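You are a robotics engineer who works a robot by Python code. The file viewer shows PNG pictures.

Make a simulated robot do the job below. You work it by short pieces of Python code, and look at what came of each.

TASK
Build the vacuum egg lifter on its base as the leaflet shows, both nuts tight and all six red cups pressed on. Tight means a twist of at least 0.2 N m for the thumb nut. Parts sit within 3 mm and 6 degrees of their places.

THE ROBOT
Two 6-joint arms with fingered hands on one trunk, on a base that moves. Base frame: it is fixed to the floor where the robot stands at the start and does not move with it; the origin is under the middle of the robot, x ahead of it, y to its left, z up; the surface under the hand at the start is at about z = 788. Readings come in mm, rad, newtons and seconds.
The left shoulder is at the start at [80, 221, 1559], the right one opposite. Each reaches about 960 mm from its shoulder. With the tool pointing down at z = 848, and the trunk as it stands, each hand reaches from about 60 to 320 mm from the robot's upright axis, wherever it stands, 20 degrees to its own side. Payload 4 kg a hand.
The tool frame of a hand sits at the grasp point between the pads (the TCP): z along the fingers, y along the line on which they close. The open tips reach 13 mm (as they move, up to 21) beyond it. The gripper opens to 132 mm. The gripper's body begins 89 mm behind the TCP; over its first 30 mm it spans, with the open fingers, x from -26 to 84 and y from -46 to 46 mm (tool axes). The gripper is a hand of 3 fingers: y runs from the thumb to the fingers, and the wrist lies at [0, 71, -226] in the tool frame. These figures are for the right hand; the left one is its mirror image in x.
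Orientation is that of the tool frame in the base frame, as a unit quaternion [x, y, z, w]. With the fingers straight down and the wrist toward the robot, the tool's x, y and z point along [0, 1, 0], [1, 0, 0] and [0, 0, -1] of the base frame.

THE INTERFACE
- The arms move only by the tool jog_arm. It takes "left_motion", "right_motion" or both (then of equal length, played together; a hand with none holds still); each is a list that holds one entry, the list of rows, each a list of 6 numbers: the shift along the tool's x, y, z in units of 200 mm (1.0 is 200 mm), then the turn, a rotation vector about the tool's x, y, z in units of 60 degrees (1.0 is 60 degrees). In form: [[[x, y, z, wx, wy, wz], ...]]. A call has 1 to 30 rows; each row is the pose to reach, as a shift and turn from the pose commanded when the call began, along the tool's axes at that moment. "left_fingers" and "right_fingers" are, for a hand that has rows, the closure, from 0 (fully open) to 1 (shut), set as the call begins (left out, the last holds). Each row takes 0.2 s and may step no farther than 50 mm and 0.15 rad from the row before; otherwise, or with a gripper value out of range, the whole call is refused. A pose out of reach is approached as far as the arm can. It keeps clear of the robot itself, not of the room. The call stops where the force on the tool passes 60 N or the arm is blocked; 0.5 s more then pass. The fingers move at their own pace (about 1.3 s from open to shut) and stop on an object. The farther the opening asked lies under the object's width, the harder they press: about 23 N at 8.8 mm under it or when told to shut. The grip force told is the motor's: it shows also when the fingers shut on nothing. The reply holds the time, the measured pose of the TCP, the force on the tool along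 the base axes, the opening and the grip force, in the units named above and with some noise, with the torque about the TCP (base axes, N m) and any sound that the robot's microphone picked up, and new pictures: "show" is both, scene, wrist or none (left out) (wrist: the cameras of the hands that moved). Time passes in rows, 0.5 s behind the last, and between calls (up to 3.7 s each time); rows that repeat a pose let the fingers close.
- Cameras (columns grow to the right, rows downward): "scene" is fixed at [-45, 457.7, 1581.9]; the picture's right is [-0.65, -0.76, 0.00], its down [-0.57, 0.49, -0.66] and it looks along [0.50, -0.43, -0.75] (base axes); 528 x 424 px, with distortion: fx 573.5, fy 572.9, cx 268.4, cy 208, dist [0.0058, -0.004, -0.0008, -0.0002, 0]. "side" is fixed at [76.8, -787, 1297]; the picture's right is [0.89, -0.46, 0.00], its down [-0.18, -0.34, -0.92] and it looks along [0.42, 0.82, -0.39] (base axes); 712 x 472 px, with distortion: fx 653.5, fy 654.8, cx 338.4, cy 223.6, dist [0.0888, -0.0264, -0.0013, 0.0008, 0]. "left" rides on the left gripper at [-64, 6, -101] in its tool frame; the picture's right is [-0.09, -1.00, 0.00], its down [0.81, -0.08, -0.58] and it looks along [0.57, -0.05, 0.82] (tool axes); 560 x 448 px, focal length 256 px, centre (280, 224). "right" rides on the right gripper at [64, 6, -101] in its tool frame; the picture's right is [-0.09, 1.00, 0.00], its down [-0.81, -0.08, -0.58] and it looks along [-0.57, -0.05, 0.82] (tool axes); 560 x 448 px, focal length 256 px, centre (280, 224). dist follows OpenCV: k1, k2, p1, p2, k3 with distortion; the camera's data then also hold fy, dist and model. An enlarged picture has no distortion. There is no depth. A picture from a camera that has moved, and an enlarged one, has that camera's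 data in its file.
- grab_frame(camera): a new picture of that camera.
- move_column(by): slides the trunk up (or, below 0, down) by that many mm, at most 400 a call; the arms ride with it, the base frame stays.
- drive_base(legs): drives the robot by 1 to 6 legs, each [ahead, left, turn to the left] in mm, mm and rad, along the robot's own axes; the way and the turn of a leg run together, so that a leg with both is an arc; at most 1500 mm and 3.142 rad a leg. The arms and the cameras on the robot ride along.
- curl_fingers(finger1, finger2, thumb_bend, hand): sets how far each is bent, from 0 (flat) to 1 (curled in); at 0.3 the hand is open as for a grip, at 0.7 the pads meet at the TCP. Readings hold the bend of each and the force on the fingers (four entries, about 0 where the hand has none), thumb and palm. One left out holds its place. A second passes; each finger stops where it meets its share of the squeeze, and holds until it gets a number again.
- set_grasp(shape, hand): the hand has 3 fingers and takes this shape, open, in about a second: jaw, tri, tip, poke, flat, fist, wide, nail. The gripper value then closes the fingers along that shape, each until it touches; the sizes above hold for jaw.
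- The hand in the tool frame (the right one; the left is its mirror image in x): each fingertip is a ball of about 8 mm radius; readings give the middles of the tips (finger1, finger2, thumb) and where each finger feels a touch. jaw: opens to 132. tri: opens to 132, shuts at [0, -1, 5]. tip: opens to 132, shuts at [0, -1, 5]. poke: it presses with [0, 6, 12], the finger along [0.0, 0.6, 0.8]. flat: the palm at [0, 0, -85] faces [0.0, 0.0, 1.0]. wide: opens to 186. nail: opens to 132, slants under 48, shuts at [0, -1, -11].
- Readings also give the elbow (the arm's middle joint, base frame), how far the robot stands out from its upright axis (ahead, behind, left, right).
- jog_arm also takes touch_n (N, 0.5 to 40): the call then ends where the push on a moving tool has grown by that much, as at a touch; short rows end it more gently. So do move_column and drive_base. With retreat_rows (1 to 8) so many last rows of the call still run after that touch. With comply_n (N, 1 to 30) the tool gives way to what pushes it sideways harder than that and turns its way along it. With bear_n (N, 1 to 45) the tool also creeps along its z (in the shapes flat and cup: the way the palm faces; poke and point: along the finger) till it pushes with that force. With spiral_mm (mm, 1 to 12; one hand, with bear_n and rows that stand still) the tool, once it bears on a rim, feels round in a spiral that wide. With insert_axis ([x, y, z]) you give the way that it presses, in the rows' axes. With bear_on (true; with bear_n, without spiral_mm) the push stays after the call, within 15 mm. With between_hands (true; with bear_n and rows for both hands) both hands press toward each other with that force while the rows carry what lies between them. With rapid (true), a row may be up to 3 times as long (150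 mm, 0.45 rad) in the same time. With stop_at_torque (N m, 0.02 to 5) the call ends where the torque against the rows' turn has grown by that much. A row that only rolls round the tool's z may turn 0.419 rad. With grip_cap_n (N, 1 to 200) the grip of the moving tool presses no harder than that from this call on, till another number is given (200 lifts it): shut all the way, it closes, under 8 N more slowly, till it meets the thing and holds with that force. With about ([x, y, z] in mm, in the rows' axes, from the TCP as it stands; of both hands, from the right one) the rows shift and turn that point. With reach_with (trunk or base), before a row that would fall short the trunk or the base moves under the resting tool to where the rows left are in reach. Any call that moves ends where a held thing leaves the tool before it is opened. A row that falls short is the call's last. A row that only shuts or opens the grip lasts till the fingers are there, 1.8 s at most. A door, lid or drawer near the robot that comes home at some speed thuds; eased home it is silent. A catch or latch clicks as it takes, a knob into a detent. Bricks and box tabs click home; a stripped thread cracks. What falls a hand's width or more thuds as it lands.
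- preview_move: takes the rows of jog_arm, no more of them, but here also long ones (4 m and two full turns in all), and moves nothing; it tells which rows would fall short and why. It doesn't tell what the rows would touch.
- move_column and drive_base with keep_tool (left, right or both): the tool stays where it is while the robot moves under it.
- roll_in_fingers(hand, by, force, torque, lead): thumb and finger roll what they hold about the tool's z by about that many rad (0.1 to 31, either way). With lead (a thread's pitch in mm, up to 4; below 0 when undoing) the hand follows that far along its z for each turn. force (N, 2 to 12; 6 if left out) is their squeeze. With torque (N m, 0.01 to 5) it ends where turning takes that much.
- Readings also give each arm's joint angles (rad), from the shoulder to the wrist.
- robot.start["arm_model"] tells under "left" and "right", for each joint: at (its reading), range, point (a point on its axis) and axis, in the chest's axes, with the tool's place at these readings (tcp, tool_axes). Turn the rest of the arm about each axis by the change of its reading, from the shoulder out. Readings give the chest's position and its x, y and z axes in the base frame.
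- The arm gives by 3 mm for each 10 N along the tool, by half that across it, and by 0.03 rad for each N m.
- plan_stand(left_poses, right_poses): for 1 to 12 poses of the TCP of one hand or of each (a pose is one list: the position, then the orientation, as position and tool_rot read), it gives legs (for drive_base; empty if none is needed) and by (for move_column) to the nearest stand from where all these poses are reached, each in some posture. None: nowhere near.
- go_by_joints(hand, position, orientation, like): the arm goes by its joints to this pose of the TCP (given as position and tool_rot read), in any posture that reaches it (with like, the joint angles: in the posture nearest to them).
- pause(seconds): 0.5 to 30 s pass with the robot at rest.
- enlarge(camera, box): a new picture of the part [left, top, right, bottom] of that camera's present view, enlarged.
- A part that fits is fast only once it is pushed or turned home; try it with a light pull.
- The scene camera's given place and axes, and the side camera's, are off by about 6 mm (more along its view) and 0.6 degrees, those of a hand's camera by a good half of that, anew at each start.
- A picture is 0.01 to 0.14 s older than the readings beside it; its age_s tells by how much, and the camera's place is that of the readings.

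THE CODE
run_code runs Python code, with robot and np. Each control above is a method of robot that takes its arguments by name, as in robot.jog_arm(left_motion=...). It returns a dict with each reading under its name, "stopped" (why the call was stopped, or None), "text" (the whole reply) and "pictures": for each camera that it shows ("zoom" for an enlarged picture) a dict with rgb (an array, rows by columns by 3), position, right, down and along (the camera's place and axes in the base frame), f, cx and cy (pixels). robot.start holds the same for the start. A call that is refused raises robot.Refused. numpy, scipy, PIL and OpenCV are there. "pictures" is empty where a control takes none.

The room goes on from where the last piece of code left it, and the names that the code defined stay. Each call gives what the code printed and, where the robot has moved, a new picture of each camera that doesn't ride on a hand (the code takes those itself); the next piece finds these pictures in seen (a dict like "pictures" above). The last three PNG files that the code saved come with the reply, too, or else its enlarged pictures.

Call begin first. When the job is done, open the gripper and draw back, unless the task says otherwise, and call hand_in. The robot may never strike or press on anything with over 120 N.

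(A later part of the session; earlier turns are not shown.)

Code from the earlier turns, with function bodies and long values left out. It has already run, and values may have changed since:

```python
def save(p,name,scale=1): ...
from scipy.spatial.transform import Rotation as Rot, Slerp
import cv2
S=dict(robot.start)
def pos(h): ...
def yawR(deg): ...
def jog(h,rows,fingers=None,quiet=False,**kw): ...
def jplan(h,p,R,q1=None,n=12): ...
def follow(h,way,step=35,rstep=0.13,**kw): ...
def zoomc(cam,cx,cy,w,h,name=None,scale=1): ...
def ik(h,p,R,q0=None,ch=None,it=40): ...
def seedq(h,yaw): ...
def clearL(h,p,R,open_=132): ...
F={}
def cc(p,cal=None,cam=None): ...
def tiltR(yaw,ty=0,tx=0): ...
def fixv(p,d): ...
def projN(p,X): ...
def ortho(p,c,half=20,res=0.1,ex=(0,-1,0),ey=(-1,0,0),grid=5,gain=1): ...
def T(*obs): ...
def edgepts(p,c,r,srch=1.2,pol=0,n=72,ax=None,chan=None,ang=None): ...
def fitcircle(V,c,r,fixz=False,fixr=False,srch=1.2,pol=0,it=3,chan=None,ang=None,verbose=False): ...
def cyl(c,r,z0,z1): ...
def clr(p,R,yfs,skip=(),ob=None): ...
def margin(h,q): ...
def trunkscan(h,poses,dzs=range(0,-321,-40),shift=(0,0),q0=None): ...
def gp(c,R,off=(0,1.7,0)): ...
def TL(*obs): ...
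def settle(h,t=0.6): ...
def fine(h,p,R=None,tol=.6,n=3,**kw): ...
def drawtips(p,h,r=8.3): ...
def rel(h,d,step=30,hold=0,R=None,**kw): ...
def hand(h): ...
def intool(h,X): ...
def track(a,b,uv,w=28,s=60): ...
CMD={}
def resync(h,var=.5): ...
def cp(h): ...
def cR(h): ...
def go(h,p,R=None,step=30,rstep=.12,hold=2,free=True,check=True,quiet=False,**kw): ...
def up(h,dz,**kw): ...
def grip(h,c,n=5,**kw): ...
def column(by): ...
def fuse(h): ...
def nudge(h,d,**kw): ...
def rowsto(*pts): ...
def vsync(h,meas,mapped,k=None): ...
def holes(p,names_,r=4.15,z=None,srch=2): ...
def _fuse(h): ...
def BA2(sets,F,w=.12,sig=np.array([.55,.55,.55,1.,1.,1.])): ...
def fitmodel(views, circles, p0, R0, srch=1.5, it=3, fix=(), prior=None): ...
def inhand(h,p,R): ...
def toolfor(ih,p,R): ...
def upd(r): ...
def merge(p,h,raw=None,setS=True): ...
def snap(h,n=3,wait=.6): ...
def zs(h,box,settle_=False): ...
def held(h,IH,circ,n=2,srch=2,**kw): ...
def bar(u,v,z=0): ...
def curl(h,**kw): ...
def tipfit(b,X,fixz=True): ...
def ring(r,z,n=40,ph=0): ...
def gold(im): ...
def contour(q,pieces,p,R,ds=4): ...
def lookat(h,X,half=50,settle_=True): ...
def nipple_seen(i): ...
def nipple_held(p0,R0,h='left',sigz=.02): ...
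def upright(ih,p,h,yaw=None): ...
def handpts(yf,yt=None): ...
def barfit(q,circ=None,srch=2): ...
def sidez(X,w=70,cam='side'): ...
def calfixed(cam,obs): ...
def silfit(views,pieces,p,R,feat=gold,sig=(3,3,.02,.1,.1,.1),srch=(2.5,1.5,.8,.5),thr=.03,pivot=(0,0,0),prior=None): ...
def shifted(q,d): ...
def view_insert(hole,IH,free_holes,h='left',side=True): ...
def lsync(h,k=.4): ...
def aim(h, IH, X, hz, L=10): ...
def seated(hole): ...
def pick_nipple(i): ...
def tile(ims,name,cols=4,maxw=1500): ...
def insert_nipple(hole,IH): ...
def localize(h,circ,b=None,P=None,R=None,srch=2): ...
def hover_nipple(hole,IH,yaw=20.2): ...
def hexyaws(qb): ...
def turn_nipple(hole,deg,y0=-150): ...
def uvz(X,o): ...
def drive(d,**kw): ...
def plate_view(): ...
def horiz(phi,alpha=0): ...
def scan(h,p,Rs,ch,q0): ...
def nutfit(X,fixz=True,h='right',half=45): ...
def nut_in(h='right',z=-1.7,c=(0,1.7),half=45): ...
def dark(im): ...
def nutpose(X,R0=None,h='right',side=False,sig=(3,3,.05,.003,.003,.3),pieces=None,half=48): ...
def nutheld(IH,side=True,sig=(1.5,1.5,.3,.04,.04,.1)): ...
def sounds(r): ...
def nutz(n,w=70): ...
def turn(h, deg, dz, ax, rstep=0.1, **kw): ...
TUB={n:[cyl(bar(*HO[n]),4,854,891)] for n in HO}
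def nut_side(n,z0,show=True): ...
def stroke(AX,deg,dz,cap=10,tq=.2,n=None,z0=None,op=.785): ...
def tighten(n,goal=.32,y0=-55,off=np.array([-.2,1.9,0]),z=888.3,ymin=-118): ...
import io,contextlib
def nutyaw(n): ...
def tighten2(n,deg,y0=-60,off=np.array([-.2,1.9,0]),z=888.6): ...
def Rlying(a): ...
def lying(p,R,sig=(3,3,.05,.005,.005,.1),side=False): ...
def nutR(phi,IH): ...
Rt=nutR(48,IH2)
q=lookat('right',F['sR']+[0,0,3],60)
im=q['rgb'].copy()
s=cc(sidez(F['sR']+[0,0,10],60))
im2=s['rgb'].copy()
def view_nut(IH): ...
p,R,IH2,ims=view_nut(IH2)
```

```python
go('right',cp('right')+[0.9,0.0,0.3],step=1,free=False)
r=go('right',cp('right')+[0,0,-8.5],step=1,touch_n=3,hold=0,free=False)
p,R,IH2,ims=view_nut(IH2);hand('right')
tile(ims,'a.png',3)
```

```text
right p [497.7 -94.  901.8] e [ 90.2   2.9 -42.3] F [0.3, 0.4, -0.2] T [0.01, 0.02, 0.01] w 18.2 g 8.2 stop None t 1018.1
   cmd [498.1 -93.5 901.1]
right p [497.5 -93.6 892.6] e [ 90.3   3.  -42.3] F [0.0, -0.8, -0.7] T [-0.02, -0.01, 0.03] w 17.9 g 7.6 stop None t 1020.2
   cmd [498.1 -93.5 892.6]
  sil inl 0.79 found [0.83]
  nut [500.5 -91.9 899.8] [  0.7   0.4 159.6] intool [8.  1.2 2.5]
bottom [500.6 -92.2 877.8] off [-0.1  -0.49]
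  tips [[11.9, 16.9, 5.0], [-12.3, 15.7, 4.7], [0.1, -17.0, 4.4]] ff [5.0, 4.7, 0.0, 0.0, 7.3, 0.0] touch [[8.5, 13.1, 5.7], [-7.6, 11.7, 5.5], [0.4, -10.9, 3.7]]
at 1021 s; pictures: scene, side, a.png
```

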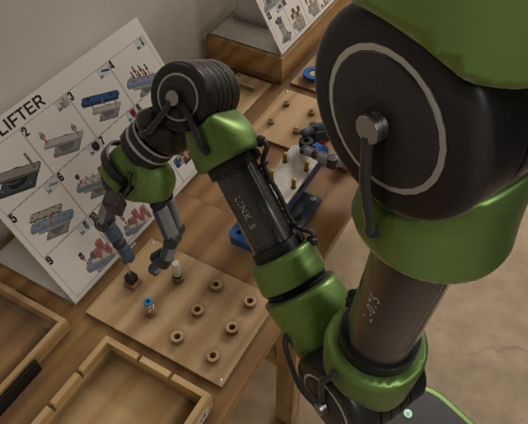

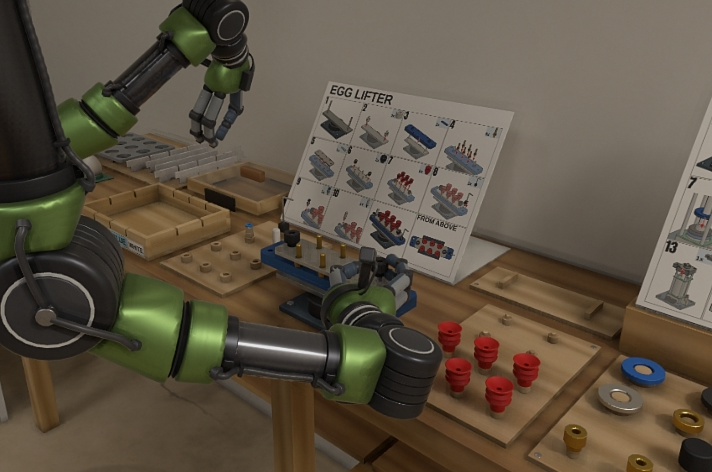

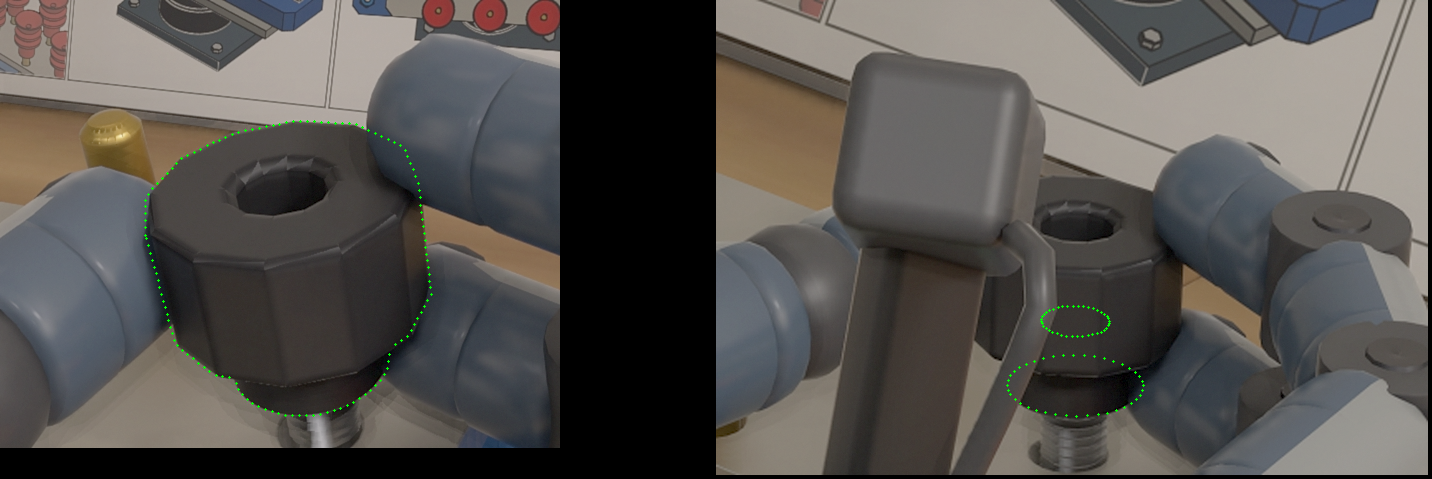

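```python
r=go('right',cp('right')+[0,0,-1.2],step=1,touch_n=2.5,hold=0,free=False)
grip('right',.80,n=5)
r=go('right',cp('right')+cR('right').apply([0,0,-28])+[0,0,1.5],step=4,touch_n=3,hold=0,free=False)
if not r['stopped']:
    up('right',40,step=10)
p,R,ims=nut_side('sR',895);print(p)
tile(ims+[snap('right',1)['rgb']],'a.png',3)
```

```text
right p [497.8 -93.2 891.5] e [ 90.3   3.  -42.3] F [-0.7, -0.1, -0.1] T [0.05, 0.0, 0.0] w 17.9 g 8.0 stop None t 1022.3
   cmd [498.1 -93.5 891.4]
right p [497.8 -92.9 891.3] e [ 90.3   3.  -42.3] F [-0.2, -0.4, 0.0] T [0.01, 0.01, 0.0] w 25.3 g 0.0 stop None t 1024.1
  tips [[11.8, 20.8, 4.8], [-12.5, 20.6, 4.9], [-0.6, -22.7, 4.5]] ff [0.1, 0.2, 0.0, 0.0, 0.0, 0.1] touch [[8.6, 13.0, 5.4], [-7.8, 11.3, 5.1], [0.3, -11.1, 4.3]]
right p [ 478.1 -116.5  892.2] e [ 90.2   2.9 -42.3] F [0.9, 0.3, -0.4] T [0.01, -0.03, 0.0] w 25.4 g 0.1 stop None t 1026.3
   cmd [ 479.4 -114.3  892.7]
right p [ 478.3 -114.4  933.4] e [ 90.2   2.9 -42.3] F [-0.7, -0.6, 0.2] T [-0.02, 0.01, 0.0] w 25.4 g 0.0 stop None t 1027.6
   cmd [ 479.  -114.3  932.9]
  sil inl 0.83 found [0.28]
[500.802 -91.792 895.129]
at 1028 s; pictures: scene, side, a.png
```

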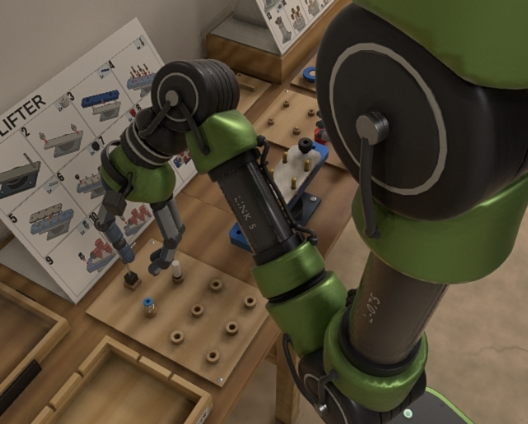

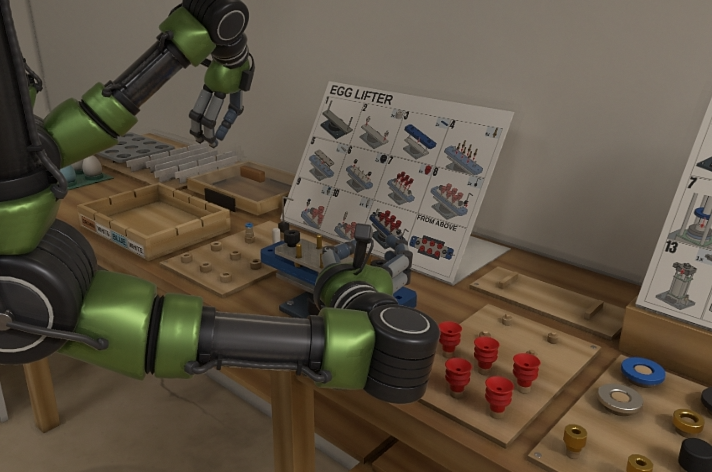

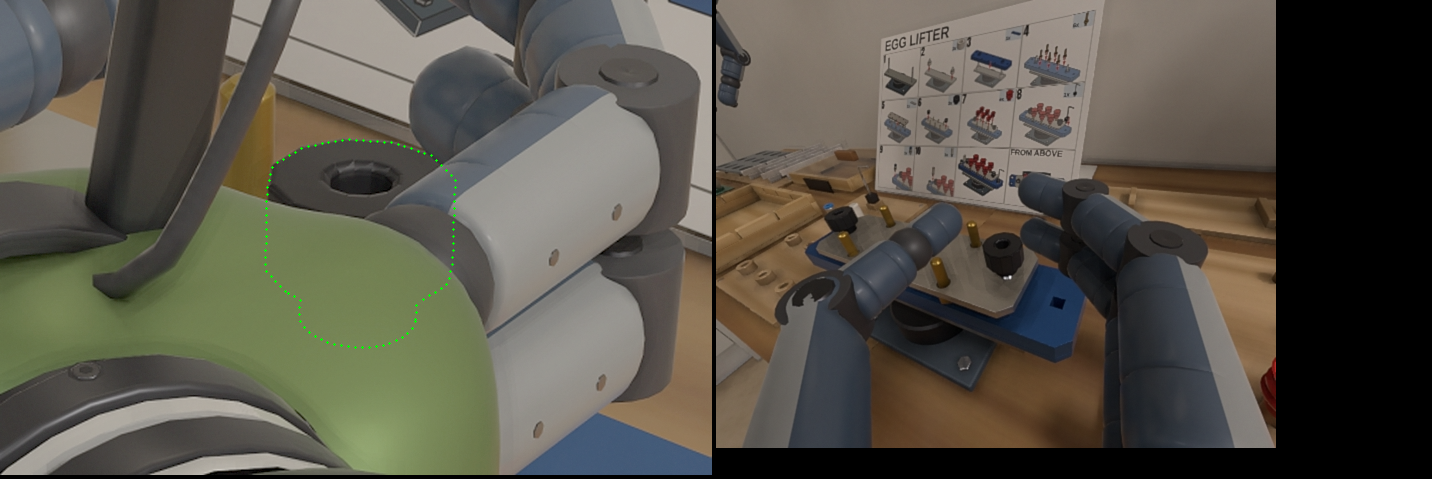

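```python
column(120)
R1=yawR(-60);p1=np.array([*F['sR'][:2],965.])
way,q1,e=jplan('right',p1,R1,seedq('right',-60),n=16)
print(np.round(S['right_joint angles'],2),q1.round(2),e,margin('right',q1))
for p,R in way: print(p.round(0),R.apply([0,0,1]).round(2),R.apply([1,0,0]).round(2),(p+R.apply([0,71,-226])).round(0),(p+R.apply([100,0,-120])).round(0),clearL('right',p,R,30))
for y in range(-45,-160,-10):
    q,e=ik('right',np.array([*F['sR'][:2],890.]),yawR(y),seedq('right',y));print(y,round(e,1),round(margin('right',q),2),q.round(2))
save(snap('right',1),'a.png')
```

```text
right p [ 479.5 -115.2 1053.4] e [ 90.3   3.  -42.3] F [-0.1, -0.4, 0.5] T [0.02, 0.0, 0.0] w 25.4 g 0.0 stop None t 1031.3
left p [ 398.9  301.  1117.2] e [ -19.9   -0.1 -145. ] F [-0.3, 0.0, -0.1] T [-0.01, 0.02, -0.04] w 27.8 g 0.0 stop None t 1031.9
[-0.6, -0.9, 1523.1] None
[ 0.34 -0.13  0.    1.52  1.55 -1.88 -0.14] [-0.15  0.23  0.    1.51  0.7  -1.95  1.39] 6.902731311243999e-05 0.06009176001661243
[ 482. -105. 1040.] [ 0.64  0.77 -0.1 ] [0.13 0.02 0.99] [ 393. -324. 1056.] [ 419. -195. 1151.] 277
[ 484.  -97. 1027.] [ 0.59  0.78 -0.2 ] [0.21 0.08 0.97] [ 406. -317. 1063.] [ 435. -182. 1148.] 268
[ 486.  -90. 1015.] [ 0.55  0.78 -0.3 ] [0.29 0.15 0.94] [ 418. -310. 1071.] [ 450. -169. 1144.] 260
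[ 487.  -84. 1003.] [ 0.5   0.77 -0.39] [0.37 0.22 0.9 ] [ 430. -301. 1079.] [ 464. -155. 1140.] 253
[487. -80. 992.] [ 0.45  0.75 -0.48] [0.44 0.29 0.85] [ 442. -292. 1087.] [ 477. -142. 1135.] 246
[488. -78. 982.] [ 0.4   0.72 -0.57] [0.5  0.35 0.79] [ 453. -283. 1095.] [ 490. -129. 1129.] 238
[488. -77. 973.] [ 0.35  0.67 -0.65] [0.55 0.42 0.72] [ 464. -272. 1104.] [ 502. -116. 1124.] 232
[489. -77. 966.] [ 0.3   0.62 -0.73] [0.6  0.47 0.65] [ 475. -261. 1113.] [ 514. -104. 1117.] 227
[490. -77. 960.] [ 0.25  0.56 -0.79] [0.65 0.51 0.57] [ 484. -250. 1122.] [ 524.  -93. 1111.] 224
[491. -79. 955.] [ 0.21  0.49 -0.85] [0.69 0.55 0.48] [ 494. -238. 1131.] [ 535.  -83. 1105.] 221
[492. -81. 953.] [ 0.16  0.41 -0.9 ] [0.72 0.57 0.39] [ 502. -225. 1141.] [ 544.  -74. 1100.] 220
[493. -83. 952.] [ 0.13  0.33 -0.93] [0.76 0.58 0.31] [ 511. -211. 1150.] [ 554.  -65. 1095.] 220
[495. -86. 953.] [ 0.09  0.25 -0.96] [0.79 0.58 0.22] [ 518. -198. 1160.] [ 563.  -58. 1091.] 221
[497. -88. 955.] [ 0.06  0.17 -0.98] [0.81 0.56 0.14] [ 525. -183. 1170.] [ 571.  -52. 1088.] 222
[499. -90. 959.] [ 0.03  0.08 -1.  ] [0.84 0.54 0.07] [ 531. -168. 1181.] [ 579.  -46. 1086.] 219
[501. -92. 965.] [-0. -0. -1.] [ 0.87  0.5  -0.  ] [ 536. -153. 1191.] [ 587.  -42. 1085.] 214
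-45 0.0 0.11 [-0.17  0.29  0.    1.21  0.59 -1.9   1.03]
-55 0.0 0.19 [-0.16  0.26  0.    1.26  0.64 -1.82  1.18]
-65 0.0 0.28 [-0.15  0.23  0.    1.31  0.67 -1.73  1.32]
-75 0.0 0.38 [-0.14  0.19  0.    1.35  0.69 -1.63  1.46]
-85 0.0 0.48 [-0.14  0.15  0.    1.4   0.7  -1.53  1.6 ]
-95 0.0 0.59 [-0.14  0.12  0.    1.44  0.69 -1.42  1.74]
-105 0.0 0.7 [-0.15  0.09  0.    1.48  0.66 -1.31  1.89]
-115 0.0 0.8 [-0.17  0.06  0.    1.52  0.6  -1.2   2.06]
-125 0.0 0.76 [-0.19  0.03  0.    1.55  0.53 -1.1   2.24]
-135 0.0 0.56 [-0.21  0.01  0.    1.57  0.43 -1.01  2.45]
-145 0.0 0.33 [-0.24 -0.    0.    1.59  0.29 -0.94  2.68]
-155 0.0 0.07 [-0.27 -0.01  0.    1.6   0.14 -0.9   2.93]
at 1033 s; pictures: scene, side, a.png
```

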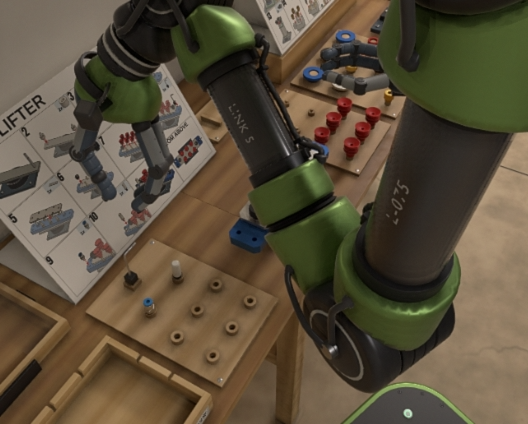

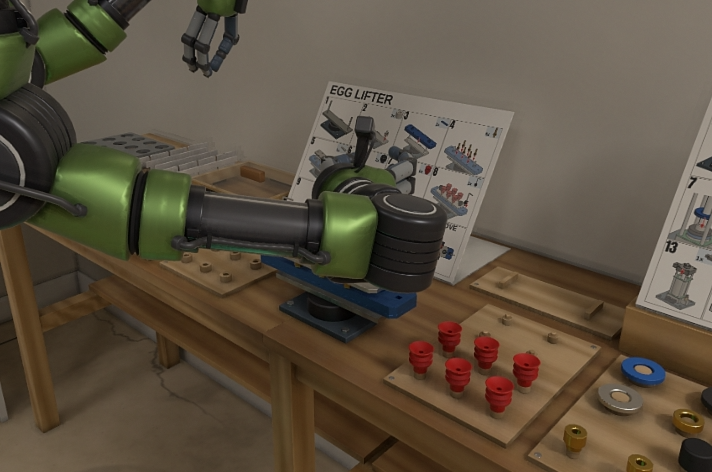

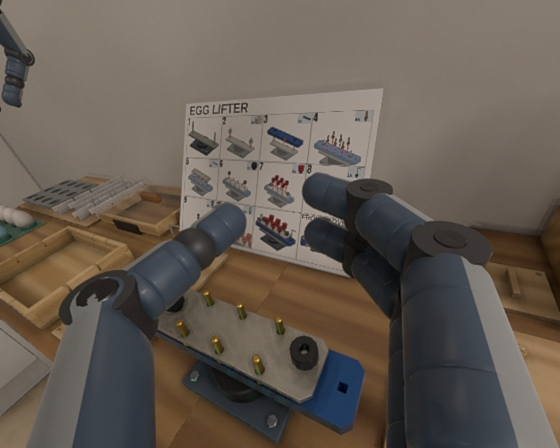

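```python
way,q1,e=jplan('right',np.array([*F['sR'][:2],955.]),yawR(-75),seedq('right',-75),n=16)
print(min(p[2] for p,R in way))
r=follow('right',way);settle('right');resync('right')
OFFN=np.array([-.3,2.0,0])
AX=np.array([*F['sR'][:2],891.])
for y in range(-50,-150,-10):
    Rr=yawR(y);print(y,clr(gp([*AX[:2],889.5],Rr,OFFN),Rr,[22.5,15],ob=TUB),end='; ')
go('right',gp([*AX[:2],925],yawR(-62),OFFN),yawR(-62),step=10)
p,R,ims=nutpose(np.array([*AX[:2],895.1]),side=True,sig=(3,3,1,.003,.003,.3))
tile(ims,'a.png',3)
```

```text
943.5467377515727
right p [500.2 -90.6 955.8] e [  0.3   0.5 -74.9] F [0.3, -0.7, -0.2] T [0.03, 0.03, -0.04] w 25.4 g 0.0 stop None t 1036.3
-50 (2.8, 'NR'); -60 (6.6, 'NR'); -70 (9.5, 'FR'); -80 (4.9, 'FR'); -90 (1.5, 'FR'); -100 (0.4, 'FR'); -110 (2.1, 'FR'); -120 (5.9, 'FR'); -130 (10.7, 'FR'); -140 (16.0, 'FR'); right p [498.6 -90.8 924.8] e [ -0.2  -0.2 -62.1] F [-0.3, 1.0, -0.2] T [0.01, 0.01, -0.04] w 25.4 g 0.0 stop None t 1038.2
   cmd [499.5 -90.2 924.9]
  sil inl 0.87 found [0.99, 0.9]
  nut [501.  -91.8 895.1] [ 0.   0.  10.6] intool [ 1.1  1.3 29.5]
at 1039 s; pictures: scene, side, a.png
```

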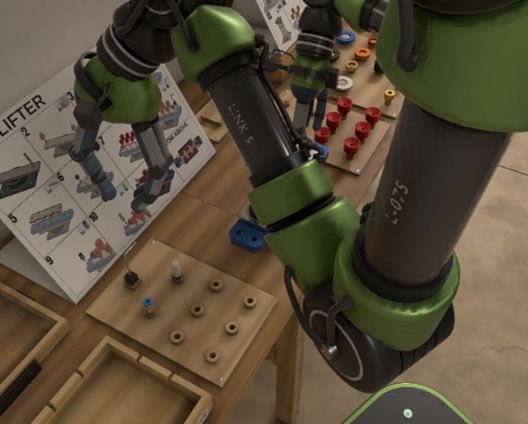

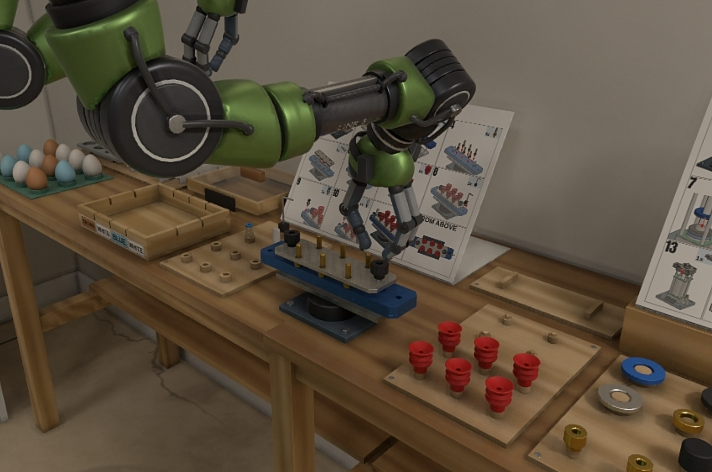

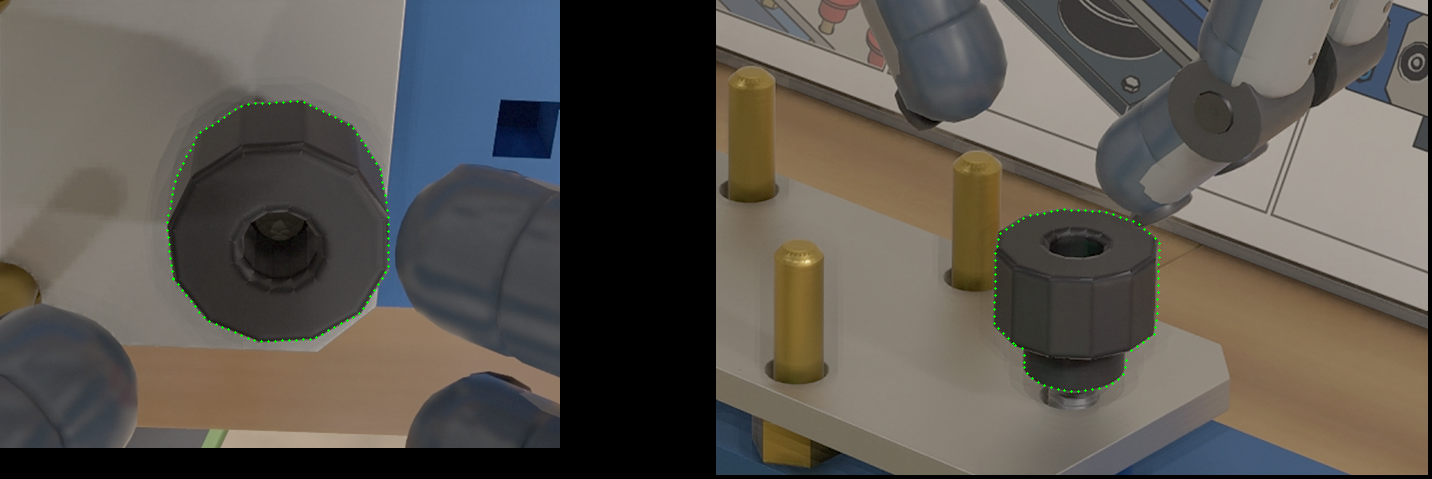

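```python
OFFN=np.array([-.3,1.4,0]);AX=np.array([500.7,-91.7,891.5])
Rr=yawR(-60);print([clr(gp(AX,yawR(y),OFFN),yawR(y),[21.2],ob=TUB) for y in(-60,-90,-100,-110)])
lsync('right',.4)
go('right',gp([*AX[:2],906],Rr,OFFN),Rr,step=8,quiet=True)
r=go('right',gp(AX,Rr,OFFN),Rr,step=2,touch_n=3,hold=0,free=False)
assert not r['stopped']
grip('right',1.0,n=5,grip_cap_n=10)
r=turn('right',76,-.3,AX,stop_at_torque=.12)
z0=894.8
for i in range(2):
    r,out=stroke(AX,76,0,n='sR',z0=z0,tq=.12,op=.80);z0=out[0][2]
    if r['stopped']: break
tile(out[2],'a.png',1)
```

```text
[(8.2, 'NR'), (3.7, 'FR'), (2.9, 'FR'), (4.3, 'FR')]
right p [499.2 -90.6 891.7] e [ -0.3  -0.2 -59.9] F [0.2, -0.4, 0.4] T [0.03, 0.04, 0.03] w 25.4 g 0.0 stop None t 1042.2
   cmd [500.3 -90.3 891.5]
right p [499.1 -90.6 891.6] e [ -0.   -0.1 -60. ] F [0.4, 0.6, -0.6] T [-0.03, 0.04, 0.04] w 16.9 g 7.7 stop None t 1043.7
  tips [[11.8, 16.9, 6.2], [-12.2, 16.4, 5.1], [0.0, -17.6, 4.2]] ff [4.5, 2.9, 0.1, 0.0, 7.2, 0.0] touch [[8.5, 11.2, 6.1], [-9.3, 9.6, 5.0], [2.3, -11.7, 4.1]]
right p [501.9 -89.7 889.3] e [  -0.1   -0.2 -135.8] F [-3.6, 3.6, 0.4] T [-0.02, 0.05, 0.01] w 17.2 g 10.4 stop None t 1047.1
  sil inl 0.93 found [0.74]
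  nut top [500.77 -91.72 895.  ]
right p [502.7 -91.2 890.3] e [   0.    -0.4 -135.8] F [-2.4, 0.3, 0.3] T [0.0, 0.01, 0.06] w 17.7 g 10.0 stop None t 1056.6
  sil inl 0.93 found [0.75]
  nut top [500.71 -91.72 894.63]
right p [503.  -91.3 890.1] e [  -0.2   -0.1 -135.8] F [-1.6, 1.8, -0.1] T [0.02, -0.02, 0.02] w 17.0 g 8.7 stop None t 1065.4
at 1065 s; pictures: scene, side, a.png
```

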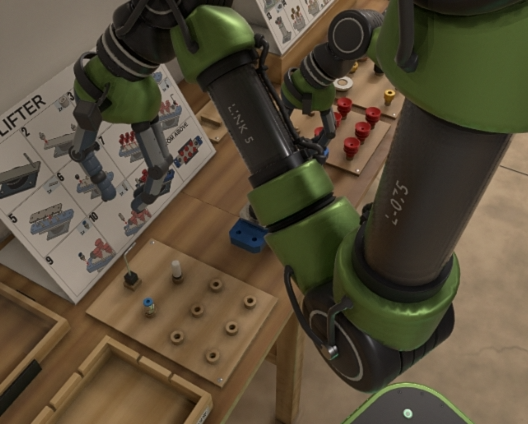

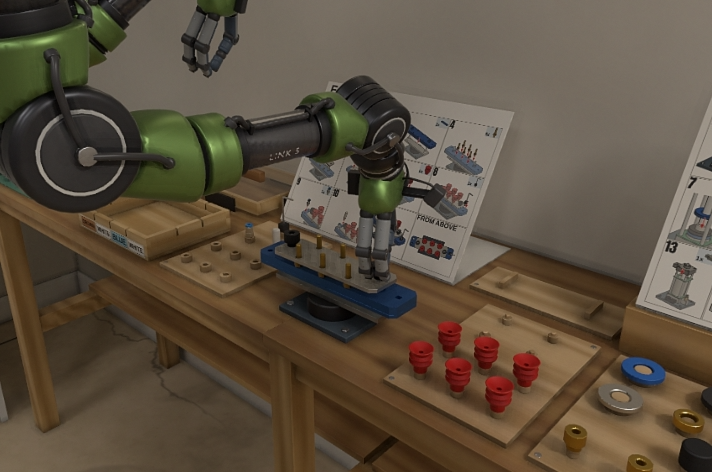

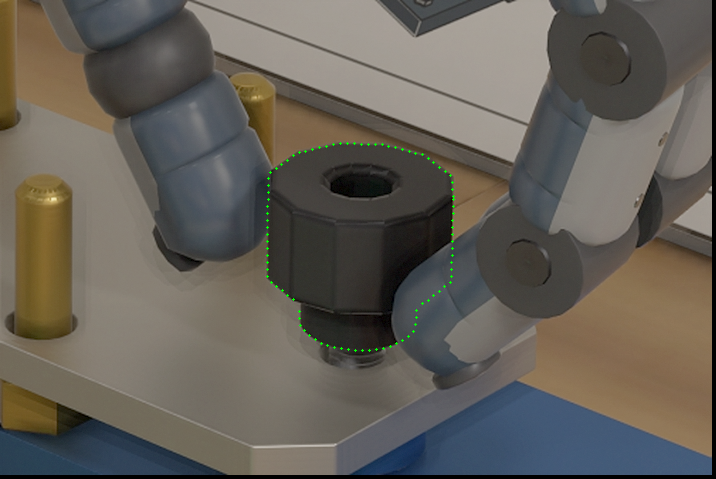

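```python
CMD['right']['p']=CMD['right']['p']+[.4,-.3,0]
AXs=AX.copy()
# keep the tool's circle centred on the stud
for i in range(20):
    jog('right',[[0]*6]*3,fingers=.80,quiet=True)
    z=min(891.0,z0-1.0) if z0>891.2 else 890.0
    Rr=yawR(-60);go('right',gp([*AX[:2],max(z,890.0)],Rr,OFFN),Rr,rstep=.14,free=False,quiet=True,hold=1)
    with contextlib.redirect_stdout(io.StringIO()): out=nut_side('sR',z0)
    z0=out[0][2]
    jog('right',[[0]*6]*4,fingers=1.0,grip_cap_n=10,quiet=True)
    print(i,'top',round(z0,2),end=' ')
    r=turn('right',76,0,AX,stop_at_torque=.12)
    if r['stopped']: break
tile(out[2],'a.png',1)
```

```text
0 top 894.44 right p [501.6 -89.1 890.6] e [   0.1    0.3 -135.8] F [-1.3, 1.6, 0.0] T [-0.05, 0.02, 0.02] w 19.5 g 9.0 stop None t 1074.1
1 top 894.2 right p [500.9 -91.3 890.9] e [  -0.2    0.2 -135.6] F [1.2, 1.2, 0.2] T [0.02, -0.02, 0.02] w 17.5 g 10.2 stop None t 1083.1
2 top 893.91 right p [502.4 -90.5 890.7] e [  -0.1   -0.2 -135.9] F [-0.5, 0.5, 0.3] T [0.02, 0.0, 0.03] w 17.1 g 6.9 stop None t 1092.3
3 top 893.66 right p [501.8 -90.6 890.6] e [   0.1    0.  -135.6] F [1.4, 0.2, -1.0] T [-0.03, 0.03, 0.03] w 18.6 g 10.1 stop None t 1101.7
4 top 893.37 right p [501.3 -91.2 889.4] e [  -0.1   -0.2 -135.9] F [-0.8, 2.0, 0.5] T [0.02, 0.01, -0.01] w 15.4 g 10.7 stop None t 1111.4
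5 top 893.13 right p [500.4 -91.1 890. ] e [   0.3   -0.1 -135.9] F [-1.6, 2.6, -0.6] T [-0.01, -0.03, -0.01] w 16.6 g 10.0 stop None t 1120.4
6 top 892.93 right p [500.8 -90.9 889.3] e [  -0.     0.1 -136.1] F [-2.9, 2.9, -0.9] T [-0.03, 0.01, 0.03] w 16.4 g 9.5 stop None t 1129.1
7 top 892.71 right p [501.5 -89.4 889.2] e [  -0.1   -0.3 -135.6] F [-0.6, 5.5, -1.9] T [0.01, 0.01, 0.05] w 14.9 g 10.4 stop None t 1138.0
8 top 892.31 right p [501.9 -92.2 889.4] e [  -0.1   -0.2 -135.8] F [-1.5, 2.6, -0.4] T [-0.03, 0.02, 0.04] w 14.9 g 10.2 stop None t 1147.8
9 top 892.05 right p [502.4 -90.7 889.2] e [   0.1   -0.2 -136.1] F [0.0, 4.7, -2.0] T [0.04, 0.02, 0.06] w 17.7 g 10.2 stop None t 1156.6
10 top 891.81 right p [500.7 -90.2 890.5] e [   0.     0.  -135.9] F [0.3, 4.8, -0.7] T [0.01, 0.03, 0.05] w 16.3 g 10.2 stop None t 1165.7
11 top 891.55 right p [500.6 -91.  890. ] e [  -0.1   -0.  -135.8] F [-1.3, 5.8, -0.6] T [0.01, 0.01, 0.02] w 17.2 g 9.7 stop None t 1175.2
12 top 891.38 right p [501.3 -90.6 890.1] e [   0.1   -0.2 -135.9] F [-0.7, 4.3, -0.5] T [0.01, -0.02, 0.03] w 16.8 g 10.1 stop None t 1184.4
13 top 891.13 right p [501.2 -90.8 888.9] e [  -0.2   -0.1 -135.8] F [-4.6, 2.1, -0.1] T [0.0, 0.03, 0.0] w 18.0 g 10.6 stop None t 1194.0
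14 top 890.81 right p [500.2 -91.1 890.3] e [  -0.3    0.  -135.6] F [-1.8, 3.8, -0.3] T [0.0, 0.05, 0.01] w 17.2 g 9.7 stop None t 1203.5
15 top 890.53 right p [500.6 -90.5 888.5] e [  -0.1   -0.  -135.6] F [-1.0, 4.2, 0.3] T [0.02, 0.02, 0.05] w 16.3 g 10.0 stop None t 1213.0
16 top 890.3 right p [500.1 -90.6 888.5] e [  -0.2   -0.2 -128.5] F [-1.8, 2.5, 0.7] T [-0.03, -0.03, 0.11] w 16.8 g 9.8 stop stopped in row 14 (right hand): the torque grew by the amount asked; the commanded pose is now the measured one t 1224.3
at 1224 s; pictures: scene, side, a.png
```

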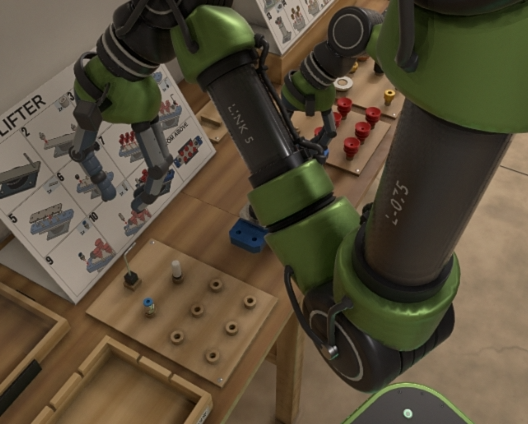

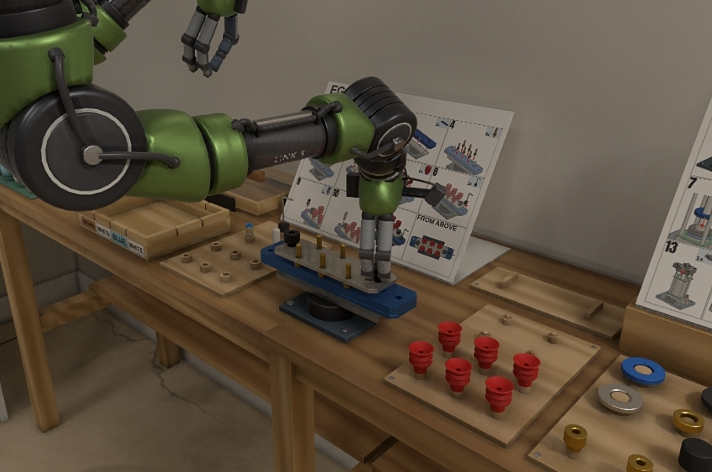

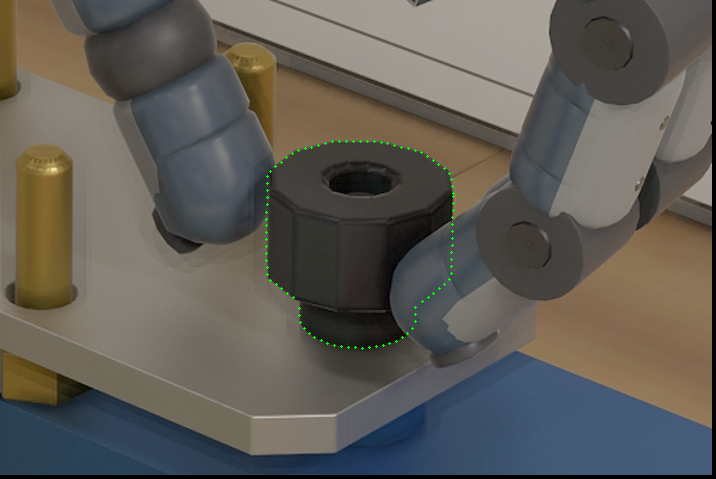

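```python
def tighten3(n,deg,goal=.32,y0=-60,off=np.array([-.2,1.7,0]),z=889.2,sh=(0,.6,0)):
    jog('right',[[0]*6]*3,fingers=.80,quiet=True)
    ax=np.array([*F[n][:2],z])+sh;go('right',ax-yawR(y0).apply(off),yawR(y0),rstep=.14,quiet=True)
    a0,_=nutyaw(n);t0=np.mean([robot.pause(seconds=.5)['right_torque'][2] for k in range(4)])
    jog('right',[[0]*6]*5,fingers=1.0,grip_cap_n=200,quiet=True);T=[]
    for i in range(int(deg/5)):
        with contextlib.redirect_stdout(io.StringIO()): r=turn('right',5,0,ax,rstep=.035)
        r2=upd(robot.pause(seconds=1));sounds(r);sounds(r2);T.append((r['right_torque'][2],r2['right_torque'][2]))
        if len(T)>2 and np.mean(T[-2:])-t0>goal: break
    print('zero',round(t0,3),'torques',T,'F',S['right_wrist_force']);jog('right',[[0]*6]*3,fingers=.80,quiet=True);a1,ims=nutyaw(n);print('hand turned',5*len(T),'nut angle mod 30',round(a0,1),'->',round(a1,1),'turned',round((a0-a1)%30,1))
    return ims
ims=tighten3('sR',75)
tile(ims,'a.png',1)
```

```text
zero 0.003 torques [(0.1, 0.06), (0.15, 0.12), (0.15, 0.17), (0.19, 0.18), (0.2, 0.23), (0.18, 0.19), (0.21, 0.22), (0.22, 0.25), (0.22, 0.24), (0.22, 0.3), (0.28, 0.26), (0.28, 0.3), (0.29, 0.34), (0.31, 0.36)] F [6.3, -1.4, -1.0]
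hand turned 70 nut angle mod 30 12.7 -> 17.3 turned 25.4
at 1267 s; pictures: scene, side, a.png
```

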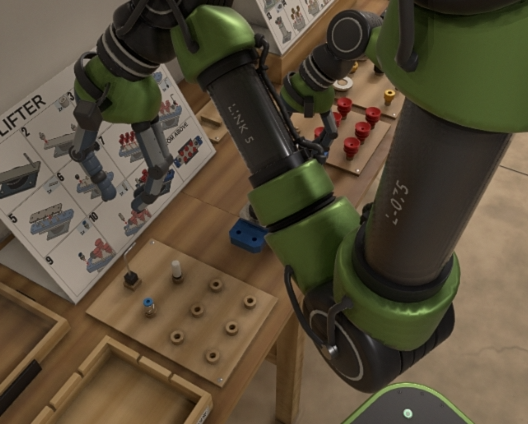

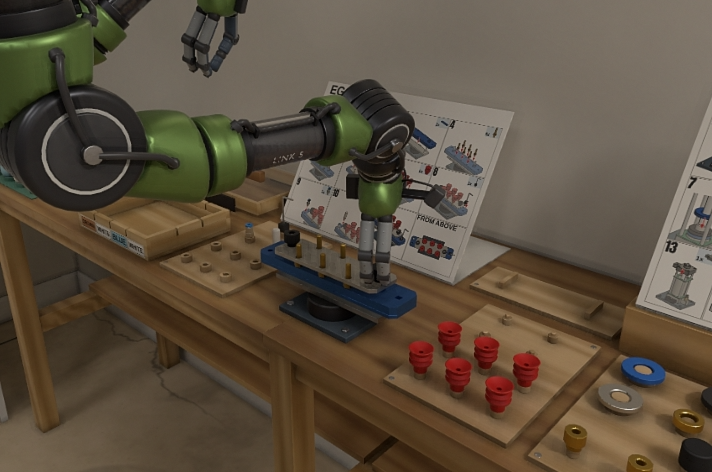

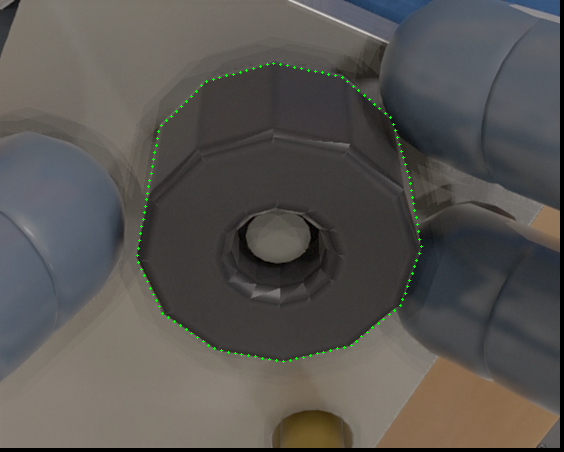

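```python
up('right',50,step=6)
P=[(gp([*F['sL'][:2],889.],yawR(y)),yawR(y)) for y in (-50,-60,-70,-80,-100,-120)]
trunkscan('right',P,dzs=(0,-60,-120))
for y in range(-50,-130,-10): print(y,clr(gp([*F['sL'][:2],889.],yawR(y)),yawR(y),[21.2],ob=TUB),end='; ')
print(pos('left'),S['left_elbow'])
save(snap('right',1),'a.png')
```

```text
right p [501.8 -89.7 938.5] e [   0.2   -0.2 -129.9] F [0.7, -0.4, -0.5] T [-0.02, 0.04, 0.01] w 26.0 g 0.1 stop None t 1269.9
   cmd [501.7 -90.1 938.9]
0 [0.53, 0.63, 0.73, 0.83, 0.86, 0.49]
-60 [0.37, 0.47, 0.58, 0.69, 0.82, 0.4]
-120 [0.24, 0.34, 0.44, 0.55, 0.72, 0.33]
-50 (4.4, 'FL'); -60 (2.4, 'FL'); -70 (2.9, 'FL'); -80 (2.7, 'NL'); -90 (4.5, 'NL'); -100 (8.2, 'NL'); -110 (4.5, 'NL'); -120 (2.7, 'NL'); [ 398.3  301.1 1116.5] [90.7, 217.7, 1148.0]
at 1271 s; pictures: scene, side, a.png
```

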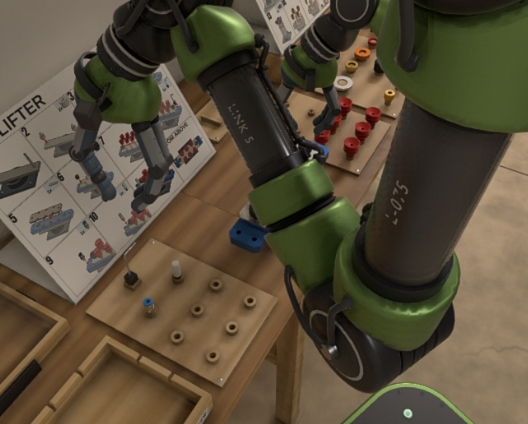

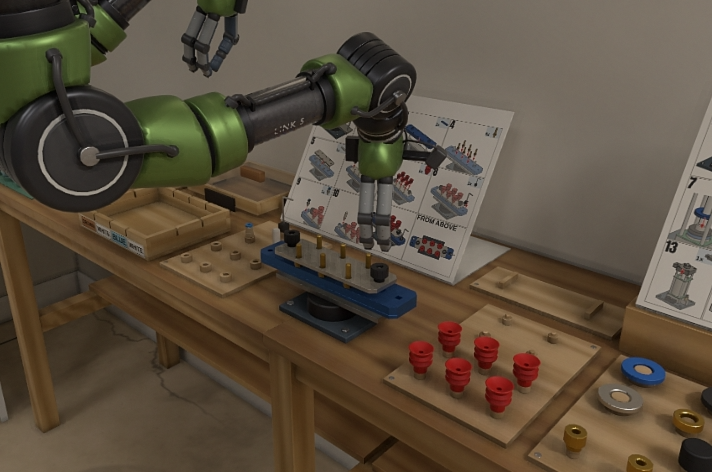

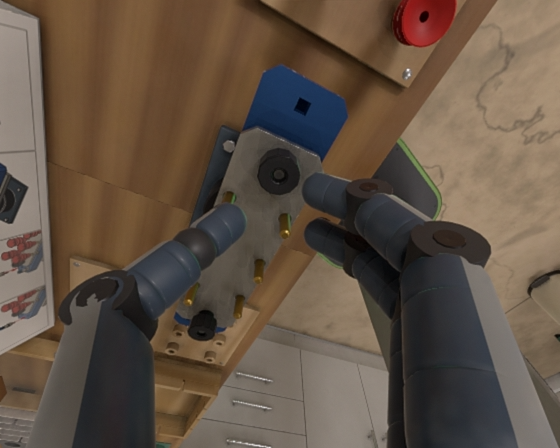

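```python
Rr=yawR(-92);off=np.array([-.2,1.7,0])
go('right',gp([*F['sL'][:2],940],Rr,off),Rr,step=25,quiet=True)
go('right',gp([*F['sL'][:2],916],Rr,off),Rr,step=8,quiet=True)
p,R,ims=nutpose(np.array([*F['sL'][:2],890.2]));vsync('right',p,F['sL'])
r=go('right',gp([*F['sL'][:2],889.2],Rr,off),Rr,step=2,touch_n=3,hold=0,free=False)
assert not r['stopped']
ims=tighten3('sL',20,goal=.29,y0=-92,sh=(0,0,0))
up('right',60,step=6)
tile(ims,'a.png',1)
```

```text
sil inl 0.95 found [0.92]
  nut [440.9  73.7 890.2] [ 0.   0.  -0.4] intool [ 1.4  2.1 24.1]
  vsync [-1.61  0.49] 0.35
right p [438.9  75.9 888.4] e [  0.1   0.  -92.3] F [-0.9, -0.4, -0.8] T [-0.01, 0.03, 0.01] w 25.8 g 0.1 stop None t 1278.5
   cmd [439.8  75.2 889.2]
zero -0.012 torques [(0.18, 0.19), (0.26, 0.25), (0.26, 0.3), (0.36, 0.31)] F [-5.4, 5.7, -0.3]
hand turned 20 nut angle mod 30 28.8 -> 26.0 turned 2.8
right p [440.   75.6 947.1] e [   0.    -0.2 -111.8] F [1.0, 0.7, 0.1] T [0.03, 0.0, -0.04] w 26.6 g 0.0 stop None t 1298.5
   cmd [440.3  75.1 948.9]
at 1298 s; pictures: scene, side, a.png
```

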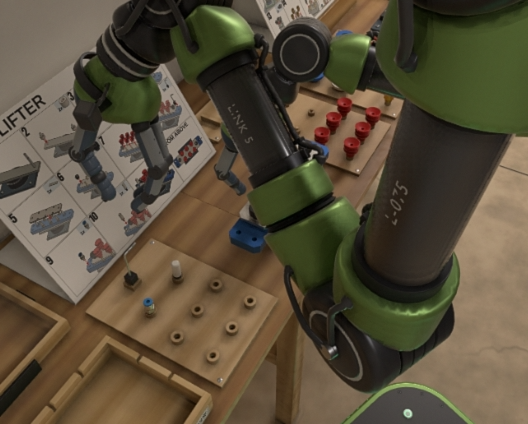

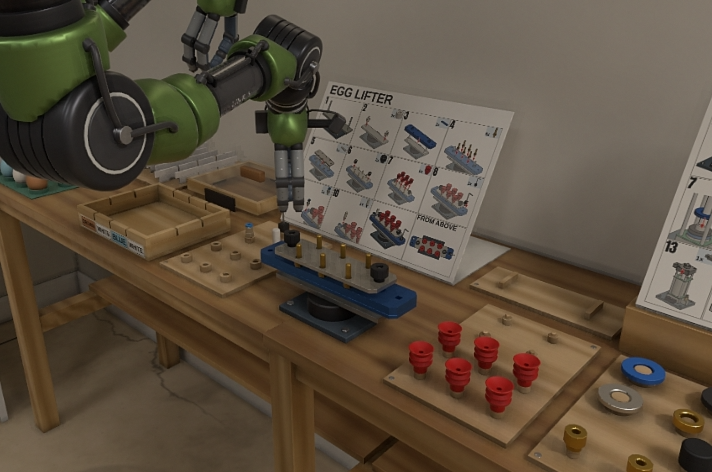

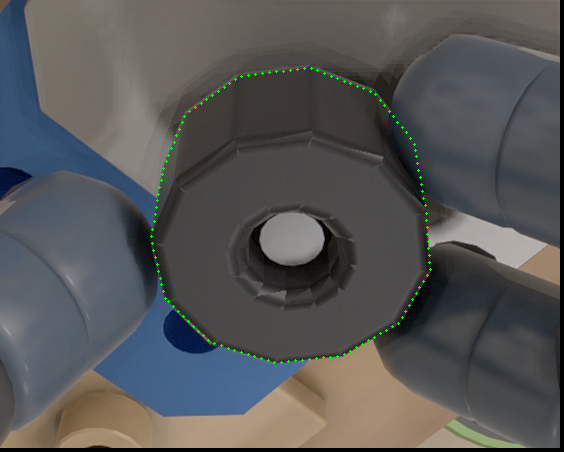

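```python
go('right',[520,-200,960],yawR(-100),step=30)
column(-100)
s=cc(sidez(F['c6']+[0,0,-12],42));s2=cc(sidez(F['c4']+[0,0,-12],42))
z1=zoomc('side',385,185,45,30);z2=zoomc('side',388,228,45,30)
g=lambda im:(255*(im/255.)**.7).astype(np.uint8)
tile([g(s['rgb']),g(s2['rgb']),g(z1['rgb']),g(z2['rgb'])],'a.png',2)
```

```text
right p [ 519.1 -198.5  959.6] e [  0.1  -0.1 -99.8] F [-0.9, 0.3, -0.3] T [0.01, 0.01, -0.01] w 26.6 g 0.1 stop None t 1301.7
   cmd [ 519.9 -199.9  960. ]
right p [ 518.1 -197.7  860. ] e [  0.   -0.1 -99.8] F [-0.5, 0.5, 0.6] T [-0.02, 0.03, 0.0] w 26.6 g 0.1 stop None t 1304.9
left p [ 397.   300.7 1016.4] e [ -20.    -0.2 -145. ] F [-0.8, -1.0, -0.4] T [0.0, 0.02, 0.03] w 27.8 g 0.0 stop None t 1305.5
[0.5, -0.6, 1426.8] None
at 1305 s; pictures: scene, side, a.png
```

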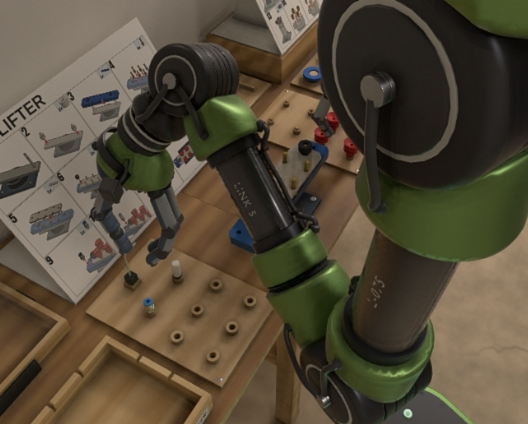

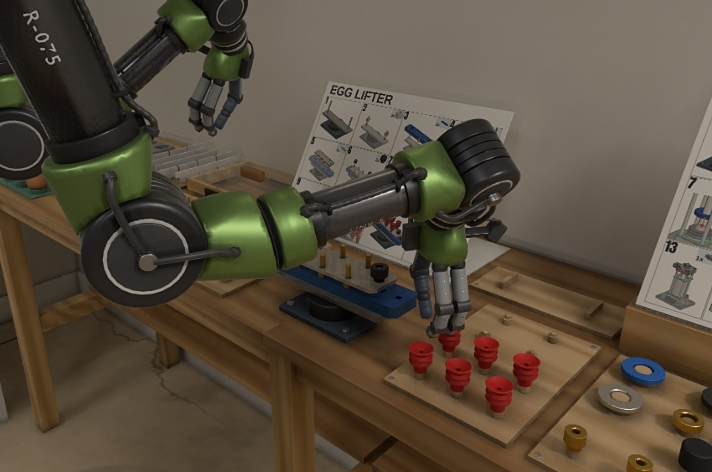

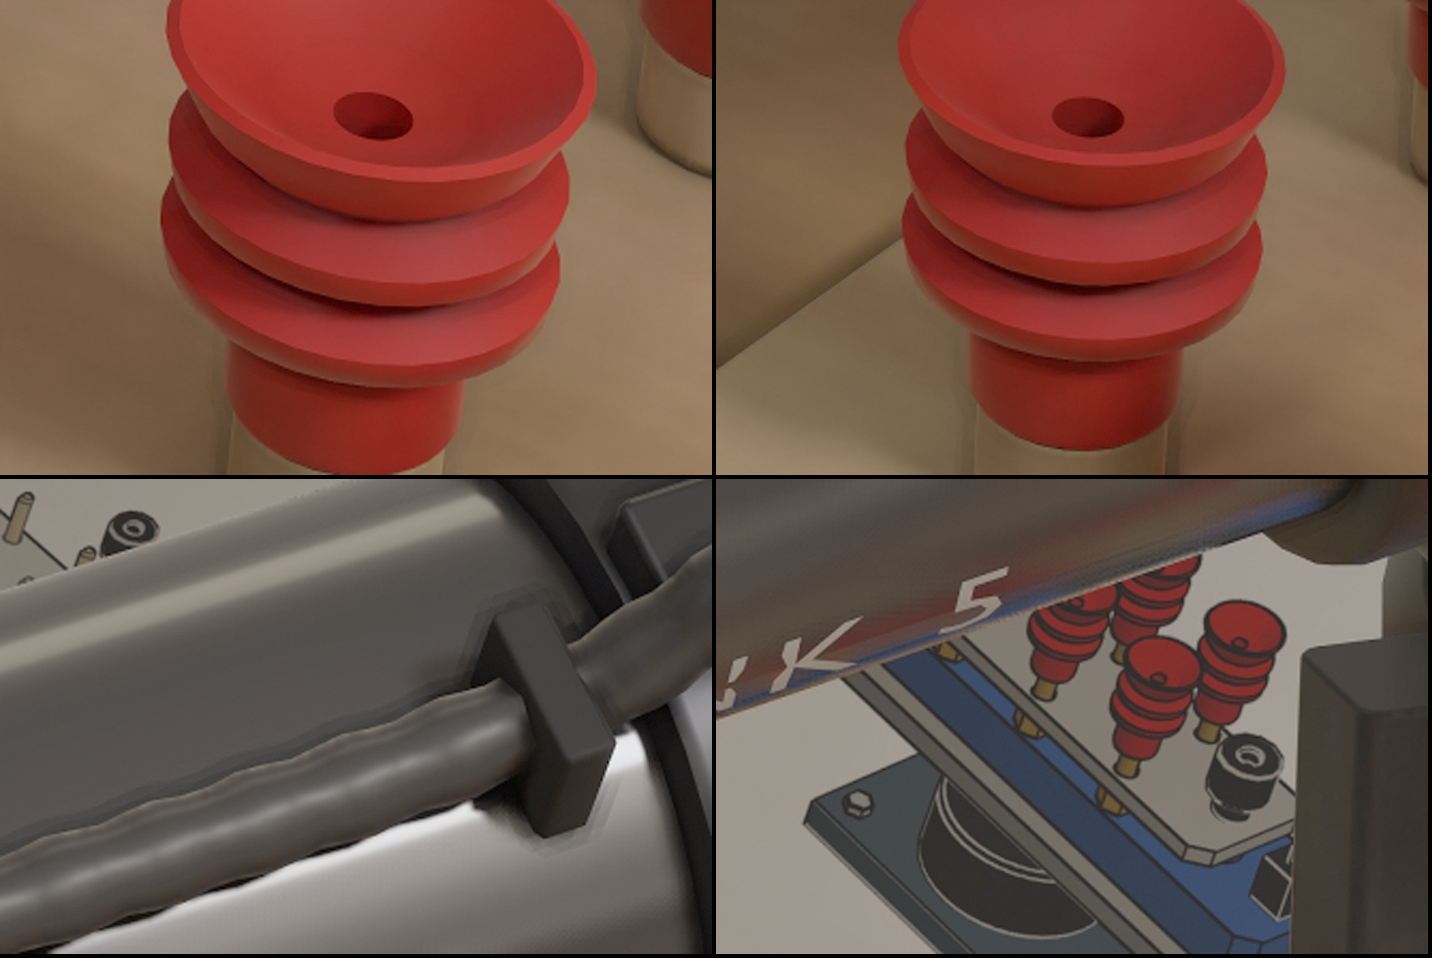

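```python
up('right',25,step=10)
def red(im):
    f=im.astype(np.float32)+3;return (f[...,0]-1.6*f[...,1]+.3*f[...,2])/f.sum(-1)*.6
def sideortho(q,c,half=25,res=.07):
    d=np.array(c)-q['position'];d[2]=0;d/=np.linalg.norm(d);ex=np.array([d[1],-d[0],0])
    return ortho(q,c,half,res,ex=ex,ey=(0,0,-1),grid=5,gain=1.4)
ims=[]
for n in('c6','c4'):
    q=cc(sidez(np.r_[F[n][:2],813],64));ims.append(sideortho(q,np.r_[F[n][:2],815]))
    d=np.r_[F[n][:2],815]-q['position'];print(np.degrees(np.arctan2(-d[2],np.hypot(*d[:2]))))
tile(ims,'a.png',2)
```

```text
right p [ 519.3 -198.3  884.4] e [  0.   -0.1 -99.8] F [0.1, -0.4, -0.7] T [0.02, 0.0, -0.05] w 26.6 g 0.1 stop None t 1306.5
   cmd [ 519.4 -199.   884.8]
36.24976312871198
34.07499061190664
at 1307 s; pictures: scene, side, a.png
```

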